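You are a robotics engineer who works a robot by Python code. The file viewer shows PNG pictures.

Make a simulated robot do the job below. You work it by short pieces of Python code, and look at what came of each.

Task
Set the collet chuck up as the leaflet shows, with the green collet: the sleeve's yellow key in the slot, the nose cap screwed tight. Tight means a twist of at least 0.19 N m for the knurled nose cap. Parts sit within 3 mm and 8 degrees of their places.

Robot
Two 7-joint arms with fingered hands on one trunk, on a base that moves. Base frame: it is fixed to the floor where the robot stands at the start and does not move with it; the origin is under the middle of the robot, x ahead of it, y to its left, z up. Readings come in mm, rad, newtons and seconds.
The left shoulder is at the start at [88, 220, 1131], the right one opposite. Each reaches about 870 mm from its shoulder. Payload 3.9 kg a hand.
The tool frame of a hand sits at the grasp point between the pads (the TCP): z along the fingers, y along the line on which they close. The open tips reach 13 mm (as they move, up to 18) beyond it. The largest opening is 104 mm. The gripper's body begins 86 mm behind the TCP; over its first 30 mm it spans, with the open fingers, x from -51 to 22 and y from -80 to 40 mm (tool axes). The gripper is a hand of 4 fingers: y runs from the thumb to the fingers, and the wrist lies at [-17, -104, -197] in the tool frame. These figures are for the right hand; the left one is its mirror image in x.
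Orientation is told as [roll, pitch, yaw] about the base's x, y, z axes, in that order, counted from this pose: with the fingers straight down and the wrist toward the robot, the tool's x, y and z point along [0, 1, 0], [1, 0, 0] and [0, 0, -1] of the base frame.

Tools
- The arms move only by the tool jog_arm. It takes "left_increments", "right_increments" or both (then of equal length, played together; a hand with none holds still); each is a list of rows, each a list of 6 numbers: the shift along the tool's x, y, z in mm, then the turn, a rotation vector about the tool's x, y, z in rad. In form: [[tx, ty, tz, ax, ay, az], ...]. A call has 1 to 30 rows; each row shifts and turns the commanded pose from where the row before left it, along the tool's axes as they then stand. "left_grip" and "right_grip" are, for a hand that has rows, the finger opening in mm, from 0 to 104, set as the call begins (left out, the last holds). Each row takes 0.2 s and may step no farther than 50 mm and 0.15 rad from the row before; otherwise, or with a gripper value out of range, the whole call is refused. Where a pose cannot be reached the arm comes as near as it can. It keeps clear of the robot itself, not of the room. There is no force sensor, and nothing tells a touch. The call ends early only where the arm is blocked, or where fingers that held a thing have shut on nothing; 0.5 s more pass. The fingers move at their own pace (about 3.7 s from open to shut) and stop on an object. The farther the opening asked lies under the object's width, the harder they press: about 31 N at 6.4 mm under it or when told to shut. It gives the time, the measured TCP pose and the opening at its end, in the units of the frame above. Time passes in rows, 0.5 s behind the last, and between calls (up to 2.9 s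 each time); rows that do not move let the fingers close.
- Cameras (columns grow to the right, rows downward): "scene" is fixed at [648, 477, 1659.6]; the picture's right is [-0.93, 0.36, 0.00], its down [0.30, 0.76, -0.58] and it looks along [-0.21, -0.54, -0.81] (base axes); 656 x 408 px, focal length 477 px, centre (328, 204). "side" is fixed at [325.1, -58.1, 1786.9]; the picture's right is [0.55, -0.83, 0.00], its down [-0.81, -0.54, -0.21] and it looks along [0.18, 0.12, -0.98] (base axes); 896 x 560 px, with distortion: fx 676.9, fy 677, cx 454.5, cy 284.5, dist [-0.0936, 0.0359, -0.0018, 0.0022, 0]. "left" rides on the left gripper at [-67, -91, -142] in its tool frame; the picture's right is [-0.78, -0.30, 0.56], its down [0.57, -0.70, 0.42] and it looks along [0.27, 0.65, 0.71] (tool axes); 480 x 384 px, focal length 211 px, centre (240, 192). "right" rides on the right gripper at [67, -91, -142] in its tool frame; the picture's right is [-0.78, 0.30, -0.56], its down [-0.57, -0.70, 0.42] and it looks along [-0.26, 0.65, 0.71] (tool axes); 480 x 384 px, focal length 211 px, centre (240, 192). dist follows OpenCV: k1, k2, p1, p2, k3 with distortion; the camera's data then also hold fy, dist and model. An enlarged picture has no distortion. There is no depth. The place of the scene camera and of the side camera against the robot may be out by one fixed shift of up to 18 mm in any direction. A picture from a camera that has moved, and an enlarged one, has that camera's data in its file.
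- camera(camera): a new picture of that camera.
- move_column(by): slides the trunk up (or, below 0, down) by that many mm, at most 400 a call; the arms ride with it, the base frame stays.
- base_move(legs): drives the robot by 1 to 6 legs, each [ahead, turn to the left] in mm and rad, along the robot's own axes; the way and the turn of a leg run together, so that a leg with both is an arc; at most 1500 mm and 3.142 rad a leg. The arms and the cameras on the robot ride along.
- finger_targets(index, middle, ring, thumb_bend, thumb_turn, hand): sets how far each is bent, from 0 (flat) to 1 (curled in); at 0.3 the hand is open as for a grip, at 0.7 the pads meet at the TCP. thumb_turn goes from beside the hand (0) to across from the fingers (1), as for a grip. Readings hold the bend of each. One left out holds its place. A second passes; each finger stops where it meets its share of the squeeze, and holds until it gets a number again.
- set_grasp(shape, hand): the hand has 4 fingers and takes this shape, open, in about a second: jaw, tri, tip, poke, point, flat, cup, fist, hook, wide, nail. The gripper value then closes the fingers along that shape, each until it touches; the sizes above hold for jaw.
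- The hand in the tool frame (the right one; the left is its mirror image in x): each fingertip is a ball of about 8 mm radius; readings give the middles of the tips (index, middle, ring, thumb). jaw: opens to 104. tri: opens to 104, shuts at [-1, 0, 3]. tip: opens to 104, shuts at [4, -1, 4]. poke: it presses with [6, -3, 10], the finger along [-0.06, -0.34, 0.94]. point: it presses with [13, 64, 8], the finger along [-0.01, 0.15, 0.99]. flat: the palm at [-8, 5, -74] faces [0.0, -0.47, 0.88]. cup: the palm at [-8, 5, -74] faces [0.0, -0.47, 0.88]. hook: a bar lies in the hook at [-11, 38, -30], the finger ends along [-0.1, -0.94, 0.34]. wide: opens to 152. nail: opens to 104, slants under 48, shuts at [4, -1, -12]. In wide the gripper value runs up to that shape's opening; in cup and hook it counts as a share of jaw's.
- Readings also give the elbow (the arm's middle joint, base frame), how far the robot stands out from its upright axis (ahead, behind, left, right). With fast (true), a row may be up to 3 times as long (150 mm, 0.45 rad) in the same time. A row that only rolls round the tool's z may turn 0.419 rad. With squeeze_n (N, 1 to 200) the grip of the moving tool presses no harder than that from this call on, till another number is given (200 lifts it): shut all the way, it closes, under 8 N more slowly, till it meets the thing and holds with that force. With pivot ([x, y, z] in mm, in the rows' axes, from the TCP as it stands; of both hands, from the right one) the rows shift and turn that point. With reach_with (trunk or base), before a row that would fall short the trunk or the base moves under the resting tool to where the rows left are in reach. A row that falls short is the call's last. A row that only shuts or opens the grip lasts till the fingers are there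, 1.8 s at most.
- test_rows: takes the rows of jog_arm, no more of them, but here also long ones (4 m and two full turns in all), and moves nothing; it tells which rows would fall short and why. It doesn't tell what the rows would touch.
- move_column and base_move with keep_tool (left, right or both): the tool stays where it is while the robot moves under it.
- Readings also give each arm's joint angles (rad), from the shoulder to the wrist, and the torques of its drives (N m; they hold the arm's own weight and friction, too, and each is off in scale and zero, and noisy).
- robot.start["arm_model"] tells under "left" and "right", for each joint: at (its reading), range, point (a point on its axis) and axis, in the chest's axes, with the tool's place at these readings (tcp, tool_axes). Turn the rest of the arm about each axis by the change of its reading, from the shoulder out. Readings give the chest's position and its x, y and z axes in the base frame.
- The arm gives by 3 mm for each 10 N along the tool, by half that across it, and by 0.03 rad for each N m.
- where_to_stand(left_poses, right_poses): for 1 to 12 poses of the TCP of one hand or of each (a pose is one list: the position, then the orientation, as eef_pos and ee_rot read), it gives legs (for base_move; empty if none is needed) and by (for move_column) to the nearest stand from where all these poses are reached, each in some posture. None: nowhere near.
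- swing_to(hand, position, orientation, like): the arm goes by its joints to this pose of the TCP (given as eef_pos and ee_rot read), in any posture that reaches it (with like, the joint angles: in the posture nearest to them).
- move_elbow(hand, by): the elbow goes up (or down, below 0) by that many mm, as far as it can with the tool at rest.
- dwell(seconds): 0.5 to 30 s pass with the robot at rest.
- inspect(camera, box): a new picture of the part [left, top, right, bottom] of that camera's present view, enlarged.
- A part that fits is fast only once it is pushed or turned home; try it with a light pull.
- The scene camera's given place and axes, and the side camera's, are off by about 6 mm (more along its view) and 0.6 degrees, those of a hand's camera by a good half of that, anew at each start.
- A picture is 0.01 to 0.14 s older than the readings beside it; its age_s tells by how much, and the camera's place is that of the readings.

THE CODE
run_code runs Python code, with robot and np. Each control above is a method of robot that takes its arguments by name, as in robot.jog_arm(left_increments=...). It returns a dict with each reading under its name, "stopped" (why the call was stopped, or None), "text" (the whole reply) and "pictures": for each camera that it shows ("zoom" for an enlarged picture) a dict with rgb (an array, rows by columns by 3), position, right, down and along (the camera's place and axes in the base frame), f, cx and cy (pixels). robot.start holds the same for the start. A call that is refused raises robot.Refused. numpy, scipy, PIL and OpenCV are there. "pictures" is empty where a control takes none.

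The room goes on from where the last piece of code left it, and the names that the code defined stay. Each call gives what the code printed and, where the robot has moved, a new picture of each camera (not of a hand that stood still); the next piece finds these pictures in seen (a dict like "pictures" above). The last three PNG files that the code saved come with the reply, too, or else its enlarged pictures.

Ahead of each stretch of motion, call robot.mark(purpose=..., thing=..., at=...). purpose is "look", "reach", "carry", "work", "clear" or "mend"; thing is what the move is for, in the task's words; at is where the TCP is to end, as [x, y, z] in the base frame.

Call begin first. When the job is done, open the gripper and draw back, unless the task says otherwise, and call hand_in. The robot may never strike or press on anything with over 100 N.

Request:
begin()

```text
The code runs in /workdir/runs/start0.
t: 0.0
left_eef_pos: [572.0, 201.4, 1152.0]
left_ee_rot: [0.0, 0.0, -0.002]
left_grip_width: 103.6
left_shape: jaw
left_bend: [0.3, 0.3, 0.3, 0.3, 0.98]
left_fingertips: [[-12.7, 58.4, 3.4], [11.6, 60.1, 4.3], [35.4, 60.0, 0.4], [0.5, -60.6, 1.1]]
left_joint angles: [1.049, 0.841, -0.26, 1.986, 0.953, -2.011, 0.803]
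left_joint torques: [16.5, 5.53, 7.69, 1.41, -1.1, 0.66, -0.01]
left_elbow: [318.2, 384.7, 1078.6]
right_eef_pos: [555.2, -210.3, 1167.0]
right_ee_rot: [-0.001, -0.001, -0.003]
right_grip_width: 103.7
right_shape: jaw
right_bend: [0.3, 0.3, 0.3, 0.3, 0.98]
right_fingertips: [[11.4, 59.4, 3.4], [-10.3, 59.5, 4.0], [-35.6, 59.3, -0.4], [-0.4, -60.3, 1.1]]
right_joint angles: [1.443, 1.449, -0.827, 2.075, 1.471, -1.538, 0.986]
right_joint torques: [12.58, 3.83, 8.41, -1.45, -1.31, 0.45, 0.09]
right_elbow: [231.6, -459.5, 1217.6]
trunk travel left (down, up): [-574.0, 366.0]
robot x, y, heading: [1.9, -3.6, 0.0]
stands out: [649.0, 235.0, 465.0, 528.0]
chest position: [0.4, 0.8, 1121.6]
chest axes: [[1.0, 0.0, -0.0002], [0.0, 1.0, 0.0], [0.0002, 0.0, 1.0]]
at 0 s; pictures: scene, right, left, side
```

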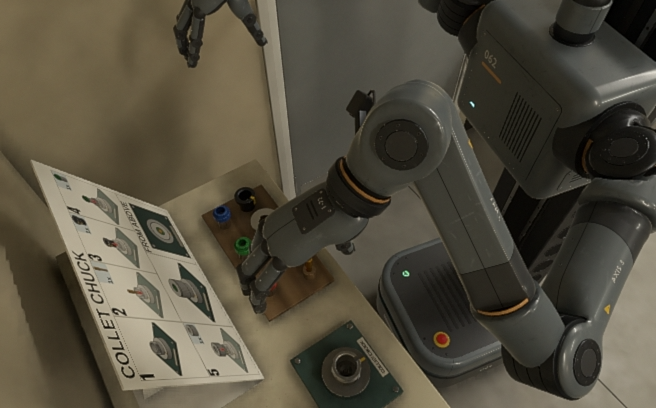

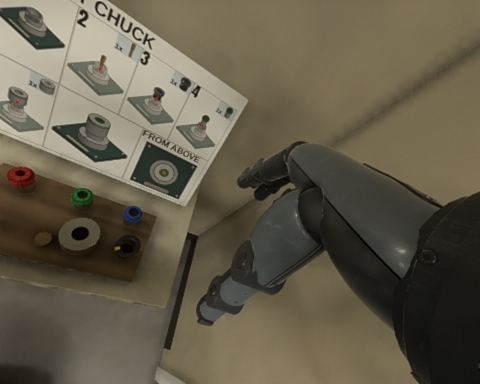

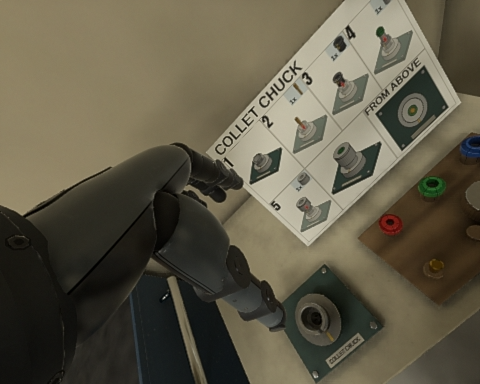

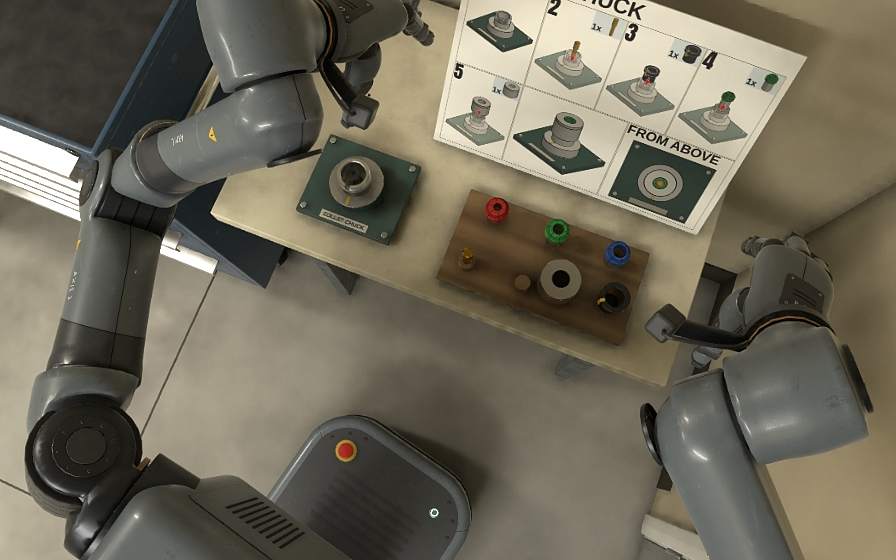

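```python
from PIL import Image
import json
def save(p,name):
    Image.fromarray(np.asarray(p['rgb']).astype(np.uint8)).save(name)
print(robot.start.keys())
for k,p in robot.start['pictures'].items():
    print(k,{a:b for a,b in p.items() if a!='rgb'})
print(robot.start['arm_model'])
r=robot.inspect(camera='side',box=[430,0,630,130]); save(r['pictures']['zoom'],'a.png')
print({a:b for a,b in r['pictures']['zoom'].items() if a!='rgb'}, r['pictures']['zoom']['rgb'].shape)
r=robot.inspect(camera='side',box=[600,20,810,155]); save(r['pictures']['zoom'],'b.png')
r=robot.inspect(camera='side',box=[430,55,630,190]); save(r['pictures']['zoom'],'c.png')
```

```text
dict_keys(['stopped', 'text', 't', 'left_eef_pos', 'left_ee_rot', 'left_grip_width', 'left_shape', 'left_bend', 'left_fingertips', 'left_joint angles', 'left_joint torques', 'left_elbow', 'right_eef_pos', 'right_ee_rot', 'right_grip_width', 'right_shape', 'right_bend', 'right_fingertips', 'right_joint angles', 'right_joint torques', 'right_elbow', 'trunk travel left (down, up)', 'robot x, y, heading', 'stands out', 'chest position', 'chest axes', 'pictures', 'arm_model'])
scene {'position': array([ 648. ,  477. , 1659.6]), 'right': array([-0.9313,  0.3643,  0.    ]), 'down': array([ 0.2968,  0.7588, -0.5797]), 'along': array([-0.2112, -0.5399, -0.8148]), 'f': 476.9, 'cx': 328.0, 'cy': 204.0, 'age_s': 0.115}
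right {'position': array([ 464.2, -145.1, 1310.4]), 'right': array([ 0.2943, -0.7772,  0.5563]), 'down': array([-0.7028, -0.5704, -0.425 ]), 'along': array([ 0.6476, -0.2659, -0.7141]), 'f': 211.3, 'cx': 240.0, 'cy': 192.0, 'age_s': 0.129}
left {'position': array([ 481.3,  133.8, 1296.2]), 'right': array([-0.2957, -0.7768, -0.556 ]), 'down': array([-0.7021,  0.5713, -0.4249]), 'along': array([ 0.6477,  0.2648, -0.7144]), 'f': 211.3, 'cx': 240.0, 'cy': 192.0, 'age_s': 0.11}
side {'position': array([ 325.1,  -58.1, 1786.9]), 'right': array([ 0.5548, -0.832 ,  0.    ]), 'down': array([-0.8128, -0.5421, -0.2133]), 'along': array([ 0.1775,  0.1183, -0.977 ]), 'f': 676.9, 'cx': 454.5, 'cy': 284.5, 'fy': 677.0, 'dist': array([-0.0936,  0.0359, -0.0018,  0.0022,  0.    ]), 'model': 'radial', 'age_s': 0.119}
{'left': {'at': [1.04842, 0.84142, -0.2597, 1.98566, 0.95243, -2.0101, 0.80215], 'range': [[-1.15192, 2.96706], [-0.40143, 2.56563], [-2.56563, 2.56563], [0.03491, 2.51327], [-2.86234, 2.86234], [-2.00713, 2.00713], [-3.00197, 3.00197]], 'point': [[69.8, 153.6, 0.1], [87.6, 220.0, 9.9], [152.0, 273.7, -12.3], [320.1, 385.9, -44.1], [374.5, 326.5, 35.3], [467.0, 218.6, 228.4], [500.1, 218.6, 184.5]], 'axis': [[0.0001, -0.9553, -0.2955], [0.4989, -0.2561, 0.828], [-0.7427, -0.6187, 0.2561], [0.3036, -0.652, -0.6948], [-0.2468, 0.6505, -0.7183], [-0.5739, -0.6954, -0.4325], [-0.6018, -0.0001, 0.7987]], 'slides': [False, False, False, False, False, False, False], 'tcp': [571.4, 201.8, 31.9], 'tool_axes': [[-0.0003, 1.0, 0.0], [1.0, 0.0003, -0.0001], [-0.0001, -0.0001, -1.0]]}, 'right': {'at': [1.44286, 1.4481, -0.82729, 2.07572, 1.47184, -1.53711, 0.98663], 'range': [[-1.15192, 2.96706], [-0.40143, 2.56563], [-2.56563, 2.56563], [0.03491, 2.51327], [-2.86234, 2.86234], [-2.00713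, 2.00713], [-3.00197, 3.00197]], 'point': [[69.8, -153.5, 0.1], [90.2, -217.7, 17.2], [125.5, -294.7, 36.3], [230.2, -460.4, 94.7], [302.0, -386.0, 140.5], [449.9, -227.0, 242.2], [483.0, -227.0, 198.3]], 'axis': [[-0.0001, -0.9553, 0.2955], [-0.1274, -0.2931, -0.9476], [0.4069, -0.8867, 0.2196], [-0.5185, -0.0262, 0.8547], [0.4614, 0.833, 0.3054], [0.6652, -0.5526, 0.5021], [0.6022, -0.0005, -0.7983]], 'slides': [False, False, False, False, False, False, False], 'tcp': [554.4, -210.2, 45.8], 'tool_axes': [[0.0013, 1.0, 0.0004], [1.0, -0.0013, 0.0005], [0.0005, 0.0004, -1.0]]}}
{'position': array([ 325.1,  -58.1, 1786.9]), 'right': array([ 0.5548, -0.832 ,  0.    ]), 'down': array([-0.8128, -0.5421, -0.2133]), 'along': array([ 0.1775,  0.1183, -0.977 ]), 'f': 2834.0, 'cx': 127.1, 'cy': 1212.2, 'age_s': 0.119} (563, 896, 3)
at 0 s; pictures: a.png, b.png, c.png
```

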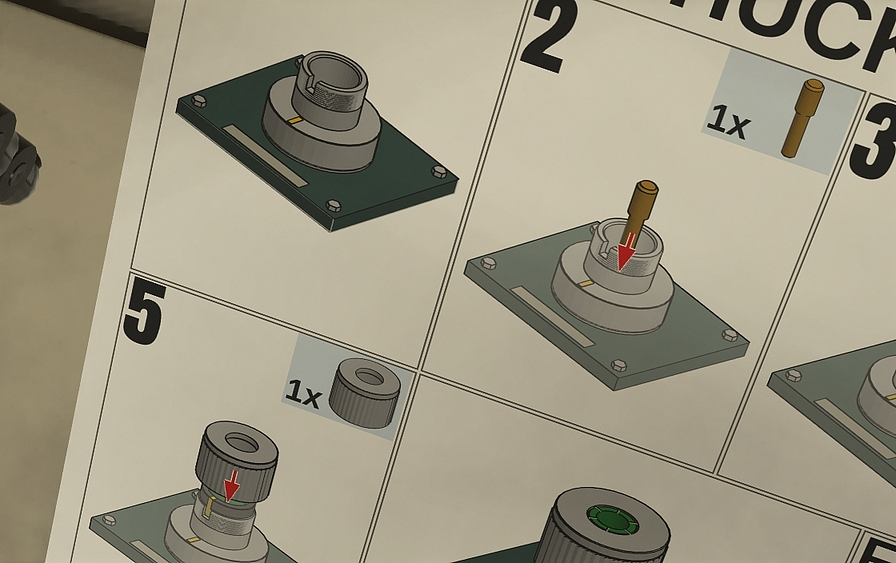

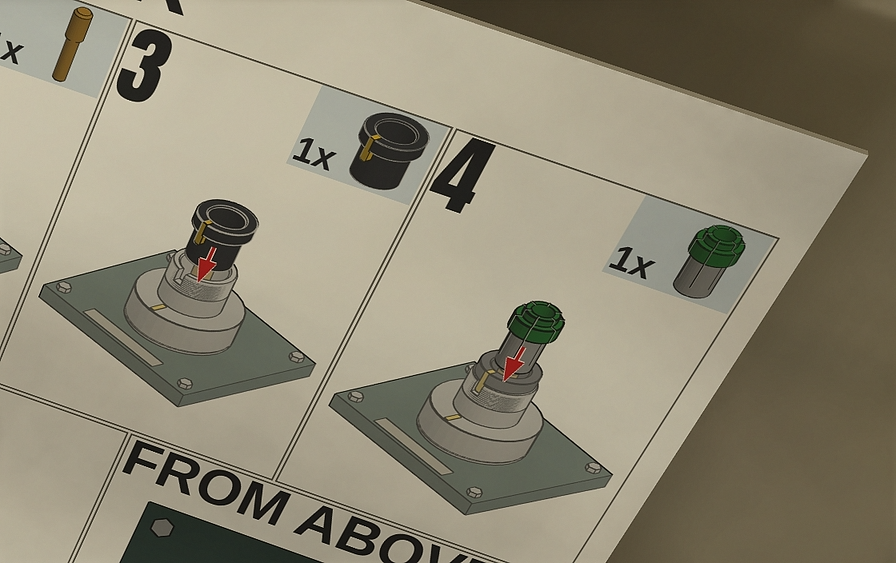

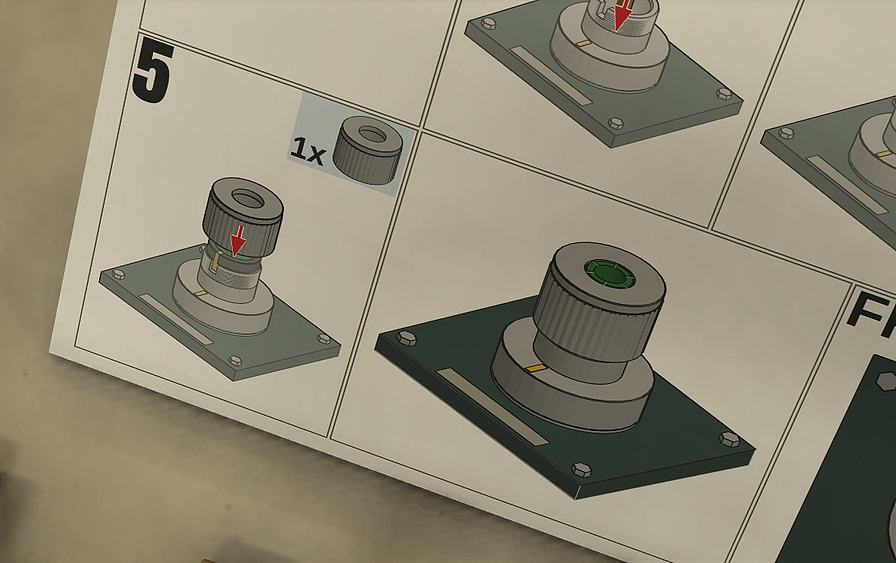

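```python
Z={}
def zoom(cam,box,name):
    r=robot.inspect(camera=cam,box=box); p=r['pictures']['zoom']; Z[name]=p; save(p,name+'.png')
    print(name,p['rgb'].shape,p['f'],p['cx'],p['cy']); return p
zoom('side',[285,130,435,245],'s_chuck')
zoom('side',[440,185,580,300],'s_b1')
zoom('side',[520,210,660,335],'s_b2')
```

```text
s_chuck (563, 896, 3) 3272.9 909.7 754.1
s_b1 (563, 896, 3) 3304.6 176.0 487.2
s_b2 (563, 896, 3) 3027.3 -161.4 334.9
at 0 s; pictures: s_chuck.png, s_b1.png, s_b2.png
```

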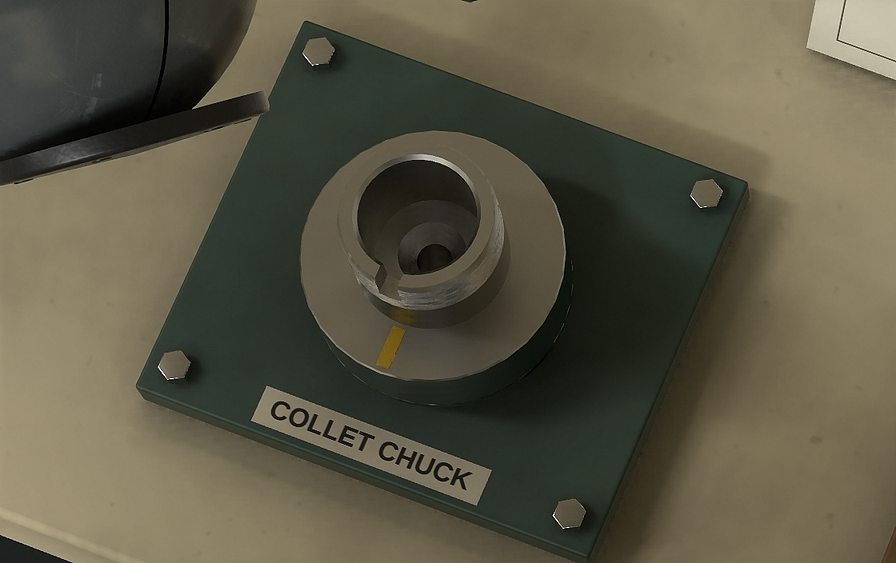

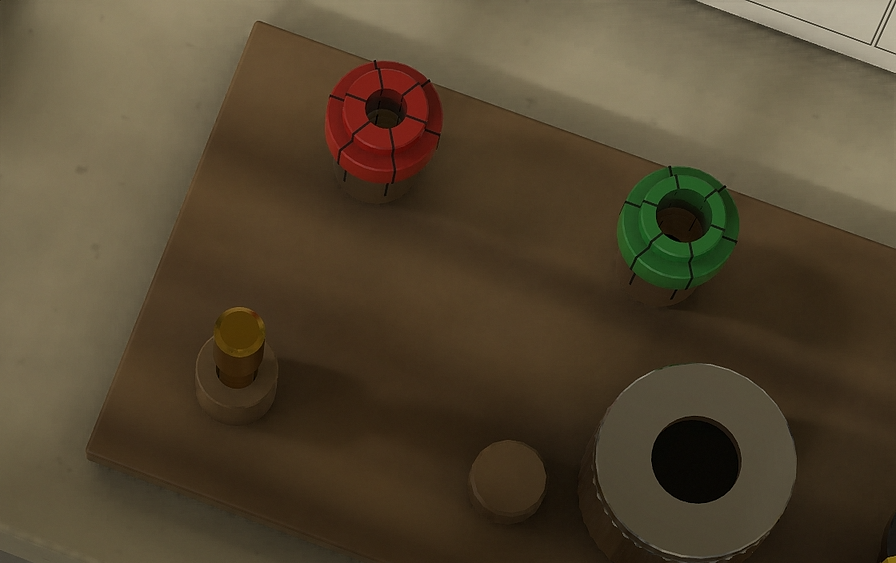

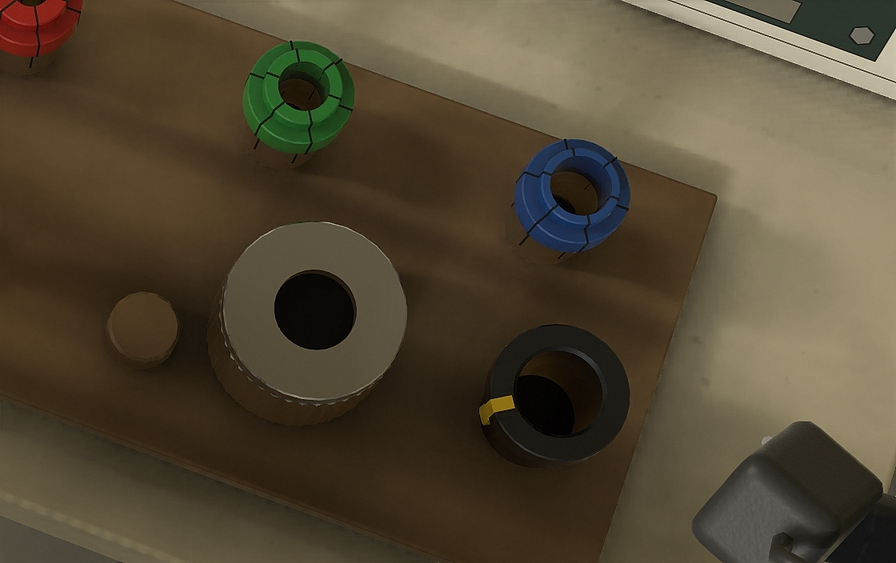

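```python
zoom('scene',[280,315,410,408],'c_chuck')
zoom('scene',[195,175,305,265],'c_b2')
zoom('scene',[250,230,360,325],'c_b1')
```

```text
c_chuck (408, 656, 3) 2092.2 253.4 -487.0
c_b2 (408, 656, 3) 2161.9 681.6 131.5
c_b1 (408, 656, 3) 2048.1 426.8 -111.7
at 0 s; pictures: c_chuck.png, c_b2.png, c_b1.png
```

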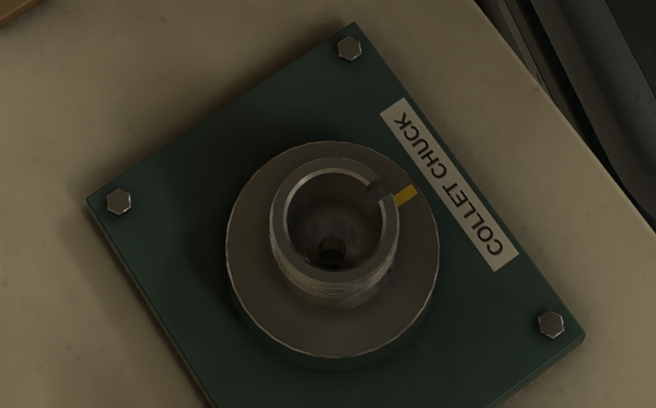

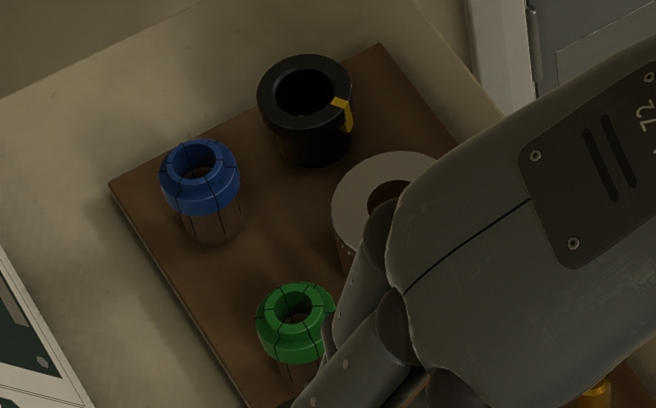

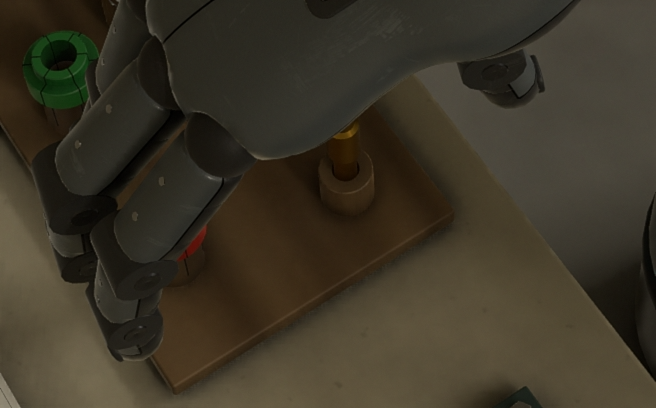

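```python
zoom('left',[265,255,395,384],'l_chuck')
zoom('left',[350,130,480,310],'l_b')
zoom('right',[0,155,160,290],'r_b')
```

```text
l_chuck (384, 480, 3) 629.0 -27.9 -187.5
l_b (384, 480, 3) 450.8 -32.0 132.3
r_b (384, 480, 3) 601.0 682.7 105.2
at 0 s; pictures: l_chuck.png, l_b.png, r_b.png
```

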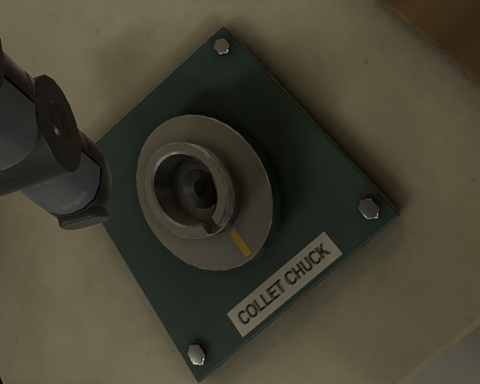

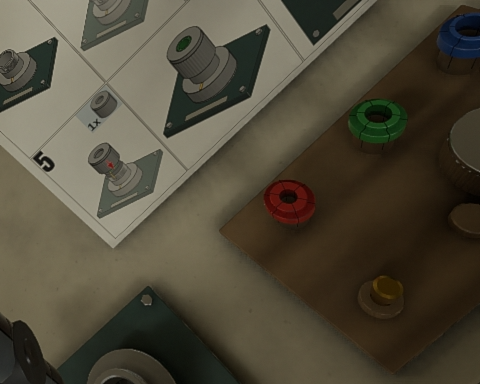

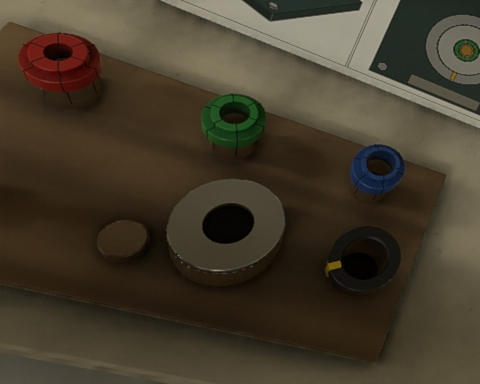

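```python
def ray(p,u,v):
    d=np.array(p['along'])+np.array(p['right'])*(u-p['cx'])/p['f']+np.array(p['down'])*(v-p['cy'])/p['f']
    return np.array(p['position'],float),d/np.linalg.norm(d)
def proj(p,X):
    d=np.asarray(X,float)-p['position']; z=d@p['along']
    return np.stack([p['cx']+p['f']*(d@p['right'])/z,p['cy']+p['f']*(d@p['down'])/z],-1)
def tri(obs):
    A=np.zeros((3,3));b=np.zeros(3);R=[]
    for n,u,v in obs:
        o,d=ray(Z[n] if isinstance(n,str) else n,u,v);M=np.eye(3)-np.outer(d,d);A+=M;b+=M@o;R.append((o,M))
    X=np.linalg.solve(A,b); return X,[round(float(np.linalg.norm(M@(X-o))),1) for o,M in R]
def onz(p,u,v,z):
    o,d=ray(p,u,v); return o+d*(z-o[2])/d[2]
np.set_printoptions(precision=2,suppress=True,linewidth=160)
OBS={
'bolt_nr':[('s_chuck',569,513),('c_chuck',349,48),('l_chuck',369.5,208.5)],
'bolt_nl':[('s_chuck',174,365),('c_chuck',551,324),('l_chuck',196,354.5)],
'bolt_fr':[('s_chuck',706.5,193),('c_chuck',119,201),('l_chuck',222,46),('l_b',147,299)],
'chucktop':[('s_chuck',419,216),('c_chuck',334,219),('l_chuck',185,188)],
'green':[('s_b2',303,85),('c_b2',294,305),('l_b',378,112),('r_b',233,107.5)],
'blue':[('s_b2',579,184),('c_b2',195,160),('r_b',381,160)],
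'red':[('s_b1',385.5,107),('l_b',289,196),('r_b',58,50)],
'sleeve':[('s_b2',560,392),('c_b2',303.5,91.5),('r_b',365,259)],
'cap':[('s_b2',315,310),('r_b',228,223)],
'pin':[('s_b1',239.5,331),('l_b',387,287.5)],
'b_fr':[('s_b2',716,195),('c_b2',108,183),('r_b',446,174)],
'b_fl':[('s_b1',257,21),('c_b1',174,389),('l_b',219,230)],
'b_nl':[('s_b1',87,453),('c_b1',453,211),('l_b',396,372)],
'b_nr':[('c_b2',380,42),('r_b',378,361)],
}
for k,o in OBS.items(): print(k,*tri(o))
for k,o in OBS.items():
    oo=[x for x in o if x[0][0] in 'lr']
    if len(set(x[0][0] for x in oo))>1: print('hands',k,*tri(oo))
```

```text
bolt_nr [495.37 186.27 823.99] [9.5, 5.2, 9.0]
bolt_nl [466.06 316.36 822.56] [10.3, 5.0, 9.0]
bolt_fr [604.81 210.36 815.79] [11.6, 3.7, 5.4, 5.1]
chucktop [535.93 263.36 872.79] [10.1, 4.2, 8.3]
green [630.15 -24.97 874.21] [8.2, 4.8, 7.2, 2.3]
blue [ 653.72 -112.97  869.53] [6.7, 3.9, 3.3]
red [607.04  60.83 880.72] [9.2, 5.6, 3.7]
sleeve [ 596.82 -143.87  854.12] [7.8, 3.3, 5.2]
cap [574.58 -67.15 868.34] [6.2, 6.2]
pin [523.18  59.37 916.55] [6.2, 6.2]
b_fr [ 695.58 -156.28  814.34] [7.0, 4.1, 3.4]
b_fl [630.03 119.54 813.89] [8.9, 5.0, 7.3]
b_nl [485.94  85.78 821.58] [8.4, 6.4, 9.4]
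b_nr [ 548.22 -193.6   807.94] [1.1, 1.1]
hands green [623.3  -26.96 883.6 ] [1.0, 1.0]
hands red [603.03  59.6  878.55] [1.1, 1.1]
at 0 s; pictures: none, as the robot has not moved
```

```python
zoom('left',[275,280,355,350],'l_chuck2')
zoom('left',[400,235,470,295],'l_pin')
zoom('right',[90,195,160,265],'r_sleeve')
```

```text
l_chuck2 (384, 480, 3) 1159.1 -171.4 -482.7
l_pin (384, 480, 3) 1352.3 -1008.0 -275.2
r_sleeve (384, 480, 3) 1159.1 870.9 -16.5
at 0 s; pictures: l_chuck2.png, l_pin.png, r_sleeve.png
```

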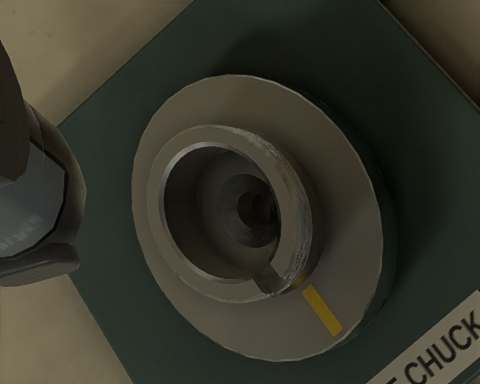

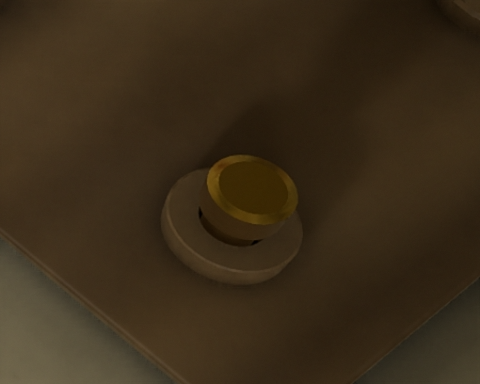

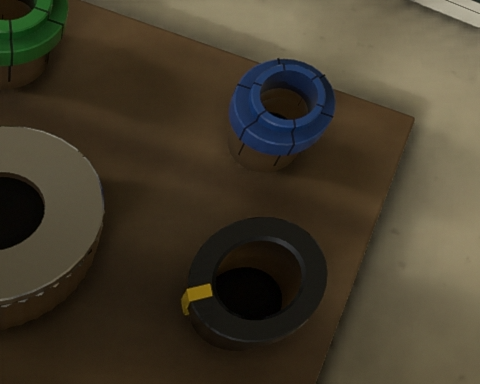

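```python
zoom('scene',[160,0,280,80],'c_rhand')
zoom('side',[670,220,850,390],'s_rhand')
zoom('right',[180,130,400,340],'r_hand')
```

```text
c_rhand (408, 656, 3) 2432.1 878.8 1040.4
s_rhand (563, 896, 3) 2179.8 -556.3 211.8
r_hand (384, 480, 3) 386.4 148.6 113.4
at 0 s; pictures: c_rhand.png, s_rhand.png, r_hand.png
```

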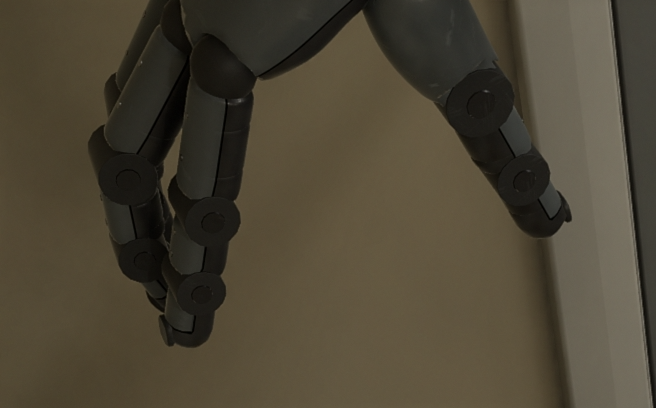

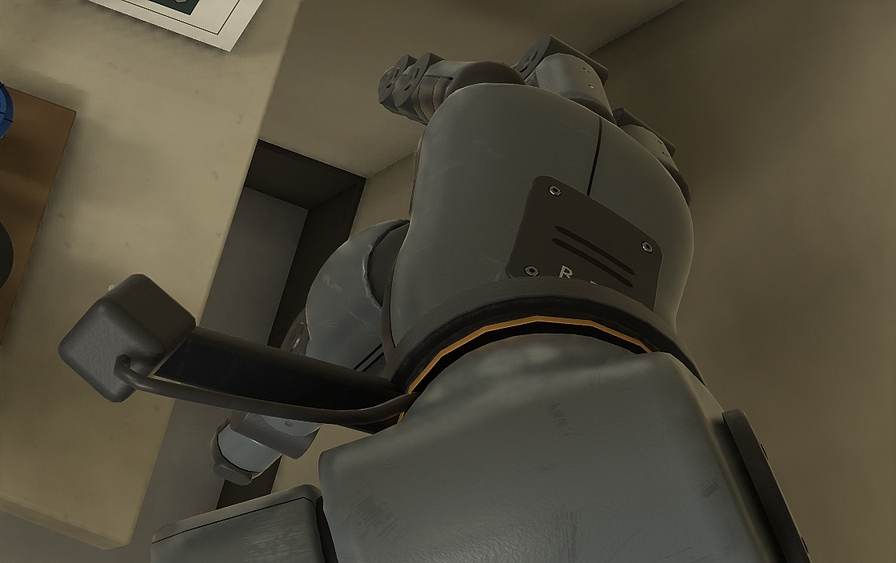

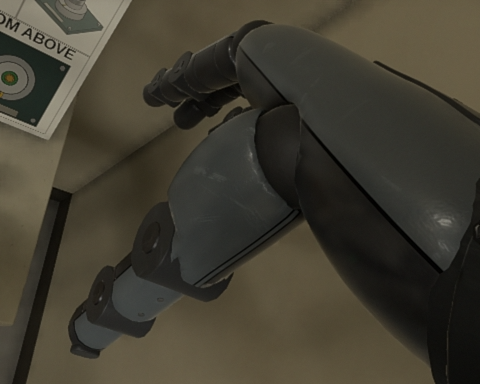

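```python
from scipy.spatial.transform import Rotation as Rot
from scipy.optimize import least_squares
import cv2
R0=np.array([[0,1,0],[1,0,0],[0,0,-1.]]).T
def Rt(rpy): return Rot.from_euler('xyz',rpy).as_matrix()@R0
def rpy_of(R): return Rot.from_matrix(R@R0.T).as_euler('xyz')
S=robot.start
def tips(st,h): return np.array(st[h+'_eef_pos'])+np.array(st[h+'_fingertips'])@Rt(st[h+'_ee_rot']).T
for n in ['c_rhand','s_rhand','r_hand']: print(n,proj(Z[n],tips(S,'right')))
print(proj(Z['c_b1'],tips(S,'left')))
zoom('side',[420,0,820,250],'s_leaf')
zoom('scene',[20,150,280,400],'c_leaf')
zoom('left',[200,0,480,260],'l_leaf')
```

```text
c_rhand [[204.39 302.75]
 [190.32 264.41]
 [171.77 207.7 ]
 [553.2  192.63]]
s_rhand [[384.98 123.85]
 [449.31 163.86]
 [532.78 207.97]
 [222.16 483.31]]
r_hand [[156.79  90.98]
 [185.27 113.46]
 [222.38 135.23]
 [ 92.12 325.64]]
[[111.46 144.92]
 [130.59 221.58]
 [154.56 290.43]
 [520.38  46.45]]
s_leaf (563, 896, 3) 1469.1 76.5 637.7
c_leaf (408, 656, 3) 778.3 535.3 88.1
l_leaf (384, 480, 3) 312.1 125.5 283.6
at 0 s; pictures: s_leaf.png, c_leaf.png, l_leaf.png
```

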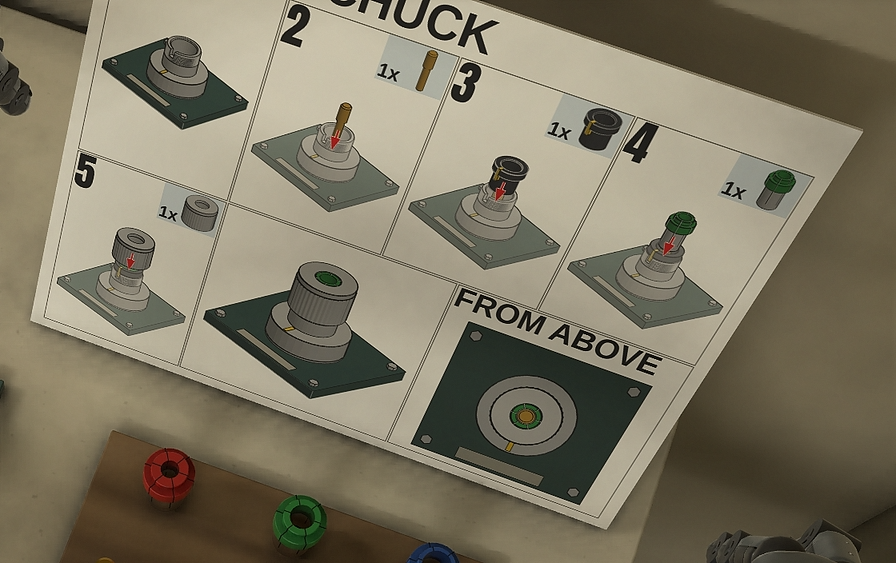

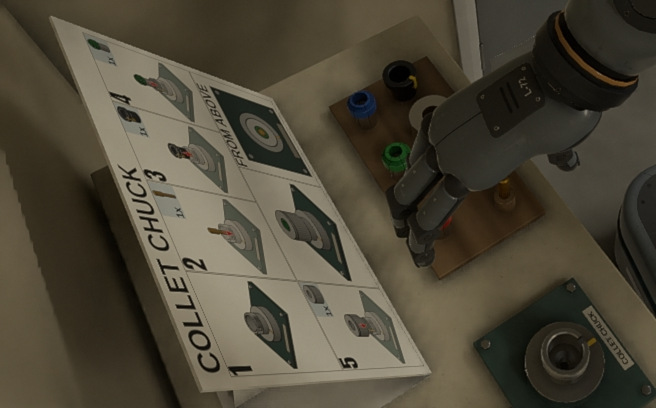

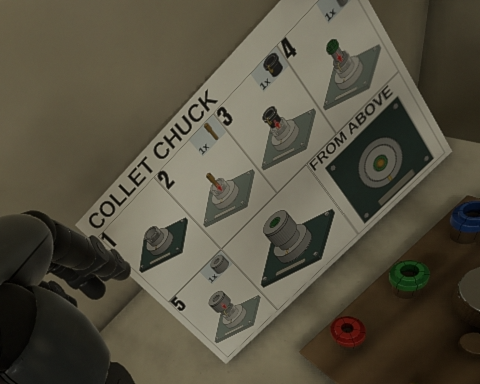

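```python
zoom('right',[0,0,260,220],'r_leaf')
OBS['pin']=[('s_b1',239.5,331),('l_pin',252.5,188)]
OBS['sleeve']=[('s_b2',560,392),('c_b2',303.5,91.5),('r_sleeve',258.5,278)]
OBS['blue']=[('s_b2',579,184),('c_b2',195,160),('r_sleeve',288.5,89)]
OBS['b_fr']=[('s_b2',716,195),('c_b2',108,183),('r_sleeve',413,117)]
OBS['chucktop']=[('s_chuck',419,216),('c_chuck',334,219),('l_chuck2',220,212)]
OBS['lf_bl']=[('s_leaf',31,320),('c_leaf',431,373),('l_leaf',226,363)]
OBS['lf_br']=[('s_leaf',606,529),('l_leaf',452,152)]
OBS['lf_tr']=[('s_leaf',863,130),('c_leaf',53,17)]
OBS['lf_tl']=[('c_leaf',201,391),('l_leaf',75,223)]
OBS['lf_x']=[('s_leaf',228.5,203),('c_leaf',293,282),('l_leaf',221,248)]
OBS['lf_c']=[('s_leaf',526,416),('c_leaf',262,133),('l_leaf',380.5,162)]
```

```text
r_leaf (384, 480, 3) 368.8 418.9 335.1
at 0 s; pictures: r_leaf.png
```

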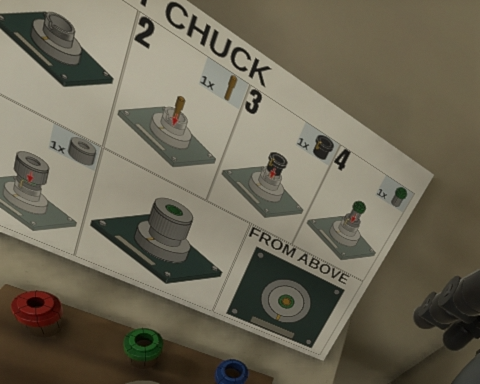

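```python
OBS['lf_br'].append(('r_leaf',324,360)); OBS['lf_tr'].append(('r_leaf',434,176)); OBS['lf_c'].append(('r_leaf',286,301)); OBS['lf_x'].append(('r_leaf',103.5,147.5))
KNOWN=[('c_rhand',190,325,tips(S,'right')[0]),('c_rhand',541,215,tips(S,'right')[3]),('s_rhand',403,100,tips(S,'right')[0]),('s_rhand',241,452,tips(S,'right')[3]),('c_b1',513,80,tips(S,'left')[3]),('c_b1',138,335,tips(S,'left')[2])]
CAMS='sclr'
TOOLR={}  # tool rotation at which a hand picture was taken
def toolR(n):
    return TOOLR.get(n, Rt(S['left_ee_rot'] if n[0]=='l' else S['right_ee_rot']))
def corr(n,c):
    p=Z[n]; i=CAMS.index(n[0]); t=c[6*i:6*i+3]; w=c[6*i+3:6*i+6]
    if n[0] in 'lr': t=toolR(n)@t; w=toolR(n)@w
    else: t=t+c[24:27]
    Q=Rot.from_rotvec(w).as_matrix()
    q=dict(p); q['position']=p['position']+t
    for a in ('right','down','along'): q[a]=Q@p[a]
    return q
SAMEZ=[['bolt_nr','bolt_nl','bolt_fr'],['green','blue','red'],['b_fr','b_fl','b_nl','b_nr'],['lf_bl','lf_br'],['lf_tl','lf_tr']]
def BA():
    names=list(OBS); x0=np.concatenate([np.zeros(27)]+[tri(OBS[k])[0] for k in names])
    used=set(o[0] for k in names for o in OBS[k])|set(k[0] for k in KNOWN)
    def res(x):
        c=x[:27]; P=dict(zip(names,x[27:].reshape(-1,3))); C={n:corr(n,c) for n in used}; r=[]
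        for k in names:
            for n,u,v in OBS[k]: r+=list((proj(C[n],P[k])-[u,v])/1.2)
        for n,u,v,X in KNOWN: r+=list((proj(C[n],X)-[u,v])/7)
        for g in SAMEZ:
            zs=np.array([P[k][2] for k in g]); r+=list((zs-zs.mean())/0.5)
        for i,(st,sr) in enumerate([(5,.008),(5,.008),(2.5,.005),(2.5,.005)]):
            r+=list(c[6*i:6*i+3]/st)+list(c[6*i+3:6*i+6]/sr)
        r+=list(c[24:27]/9)
        return np.array(r)
    s=least_squares(res,x0,loss='soft_l1',f_scale=1.5,x_scale='jac')
    cov=np.linalg.inv(s.jac.T@s.jac); sd=np.sqrt(np.diag(cov))
    c=s.x[:27]; P=dict(zip(names,s.x[27:].reshape(-1,3)))
    for i in range(4): print(CAMS[i],c[6*i:6*i+3],np.degrees(c[6*i+3:6*i+6]),sd[6*i:6*i+3])
    print(c[24:],s.cost)
    for j,k in enumerate(names): print(k,P[k],sd[27+3*j:30+3*j],[tuple(np.round(proj(corr(n,c),P[k])-[u,v],1).tolist()) for n,u,v in OBS[k]])
    for n,u,v,X in KNOWN: print(n,proj(corr(n,c),X)-[u,v])
    return c,P
CAL,P=BA()
```

```text
s [-1.19  1.4   0.21] [0.16 0.03 0.38] [3.87 3.98 3.59]
c [-1.15 -3.35 -1.35] [-0.29 -0.2   0.16] [3.84 4.05 3.65]
l [1.46 2.79 0.44] [0.06 0.14 0.11] [1.73 1.76 1.63]
r [ 1.2  -0.48 -2.12] [-0.01  0.21 -0.06] [1.88 1.65 1.87]
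[-9.05 -5.96 -3.76] 23.757883315959635
bolt_nr [490.06 182.77 834.84] [1.52 1.66 3.02] [(0.4, 0.1), (-0.1, 0.3), (-0.2, 0.5)]
bolt_nl [461.   310.   834.68] [1.71 2.09 3.05] [(-0.0, -0.3), (-0.5, -0.1), (0.1, 0.8)]
bolt_fr [597.58 207.2  834.72] [1.59 1.71 3.04] [(0.0, 0.0), (-0.1, -0.1), (-0.2, -0.1), (-0.1, 0.6)]
chucktop [529.22 258.14 886.12] [1.49 1.78 2.7 ] [(-1.2, 0.5), (0.2, -0.2), (0.0, -1.4)]
green [623.59 -24.64 883.56] [1.39 1.38 2.64] [(-0.2, -1.1), (0.2, 0.6), (1.0, 0.2), (0.7, 2.6)]
blue [ 644.37 -112.05  883.43] [1.46 1.53 2.67] [(0.6, -1.1), (-0.1, -0.0), (-0.7, 1.4)]
red [602.99  62.5  883.21] [1.41 1.4  2.68] [(0.7, 0.3), (0.0, -0.7), (-1.4, -0.8)]
sleeve [ 589.09 -142.32  868.3 ] [1.43 1.61 3.  ] [(-0.6, 0.6), (1.0, 0.1), (1.1, -1.1)]
cap [567.76 -66.07 872.66] [1.76 1.42 5.06] [(-0.1, 0.3), (0.1, -0.5)]
pin [522.04  59.1  893.14] [1.34 1.35 2.73] [(-0.5, 0.4), (-0.0, -0.5)]
b_fr [ 685.35 -154.02  829.58] [1.77 1.79 3.12] [(0.1, 0.4), (0.4, 0.8), (0.4, -0.3)]
b_fl [621.33 117.94 829.31] [1.59 1.54 3.09] [(-0.3, -0.3), (-0.4, -0.6), (0.2, 0.6)]
b_nl [480.83  84.09 829.51] [1.47 1.49 3.08] [(1.0, 0.1), (0.4, -0.0), (-1.2, 1.8)]
b_nr [ 545.01 -188.57  829.4 ] [1.56 1.97 3.15] [(-1.1, -0.4), (-1.3, 0.5)]
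lf_bl [659.52 211.79 823.15] [1.88 1.89 3.62] [(0.4, 0.0), (0.1, 0.3), (0.1, 0.5)]
lf_br [ 752.19 -198.32  823.08] [2.24 2.2  3.65] [(0.1, -0.0), (-0.1, -0.9), (-1.1, 0.2)]
lf_tr [ 898.8  -165.09 1084.09] [2.23 1.76 2.17] [(-0.4, 1.1), (-1.9, -0.2), (-0.0, -1.1)]
lf_tl [ 807.94  244.58 1084.1 ] [1.91 1.73 2.2 ] [(-0.2, -0.2), (-0.0, 0.6)]
lf_x [751.55 120.06 942.34] [1.82 1.55 2.68] [(0.4, -1.0), (3.9, 0.0), (0.1, 0.9), (1.0, -0.1)]
lf_c [ 764.18 -109.16  879.35] [2.06 1.75 3.27] [(-0.0, -0.1), (-0.1, -0.4), (-0.1, 0.5), (0.2, 0.1)]
c_rhand [0.45 0.19]
c_rhand [ 3.07 -2.47]
s_rhand [ 0.96 -7.69]
s_rhand [-2.32 -1.57]
c_b1 [-0.27  1.72]
c_b1 [-0.32 -1.66]
at 0 s; pictures: none, as the robot has not moved
```

```python
def C(n): return corr(n,CAL)
ex=(P['lf_br']-P['lf_bl']); W=np.linalg.norm(ex); ex/=W
ey=(P['lf_tl']-P['lf_bl']+P['lf_tr']-P['lf_br'])/2; H=np.linalg.norm(ey); ey/=H
print(W,H,ex@ey)
def rect(n,a0,a1,b0,b1,s,name):
    a,b=np.meshgrid(np.arange(a0,a1,1/s),np.arange(b1,b0,-1/s))
    X=P['lf_bl']+a[...,None]*ex+b[...,None]*ey
    uv=proj(C(n),X).astype(np.float32)
    im=cv2.remap(Z[n]['rgb'].astype(np.uint8),uv[...,0],uv[...,1],cv2.INTER_CUBIC)
    return im
import os
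def zq(cam,box,name):
    r=robot.inspect(camera=cam,box=box); p=r['pictures']['zoom']; Z[name]=p; return p
zq('side',[510,0,650,95],'s_p2'); zq('side',[590,20,730,125],'s_p3'); zq('side',[665,50,805,152],'s_p4'); zq('side',[430,60,570,155],'s_p5'); zq('side',[490,90,630,180],'s_p6'); zq('side',[590,130,730,228],'s_p7')
i2=rect('s_p2',105,215,130,265,7,''); i3=rect('s_p3',205,315,130,265,7,''); i4=rect('s_p4',305,415,130,265,7,'')
i5=rect('s_p5',5,115,5,140,7,''); i6=rect('s_p6',105,280,5,140,7,''); i7=rect('s_p7',270,415,5,140,7,'')
Image.fromarray(np.hstack([i2,i3])).save('a.png');Image.fromarray(np.hstack([i4,i5])).save('b.png');Image.fromarray(np.hstack([i6[:,150:1100],i7[:,100:900]])).save('c.png')
```

```text
420.45748564208645 301.59479443069995 0.0009124889402201905
at 0 s; pictures: a.png, b.png, c.png
```

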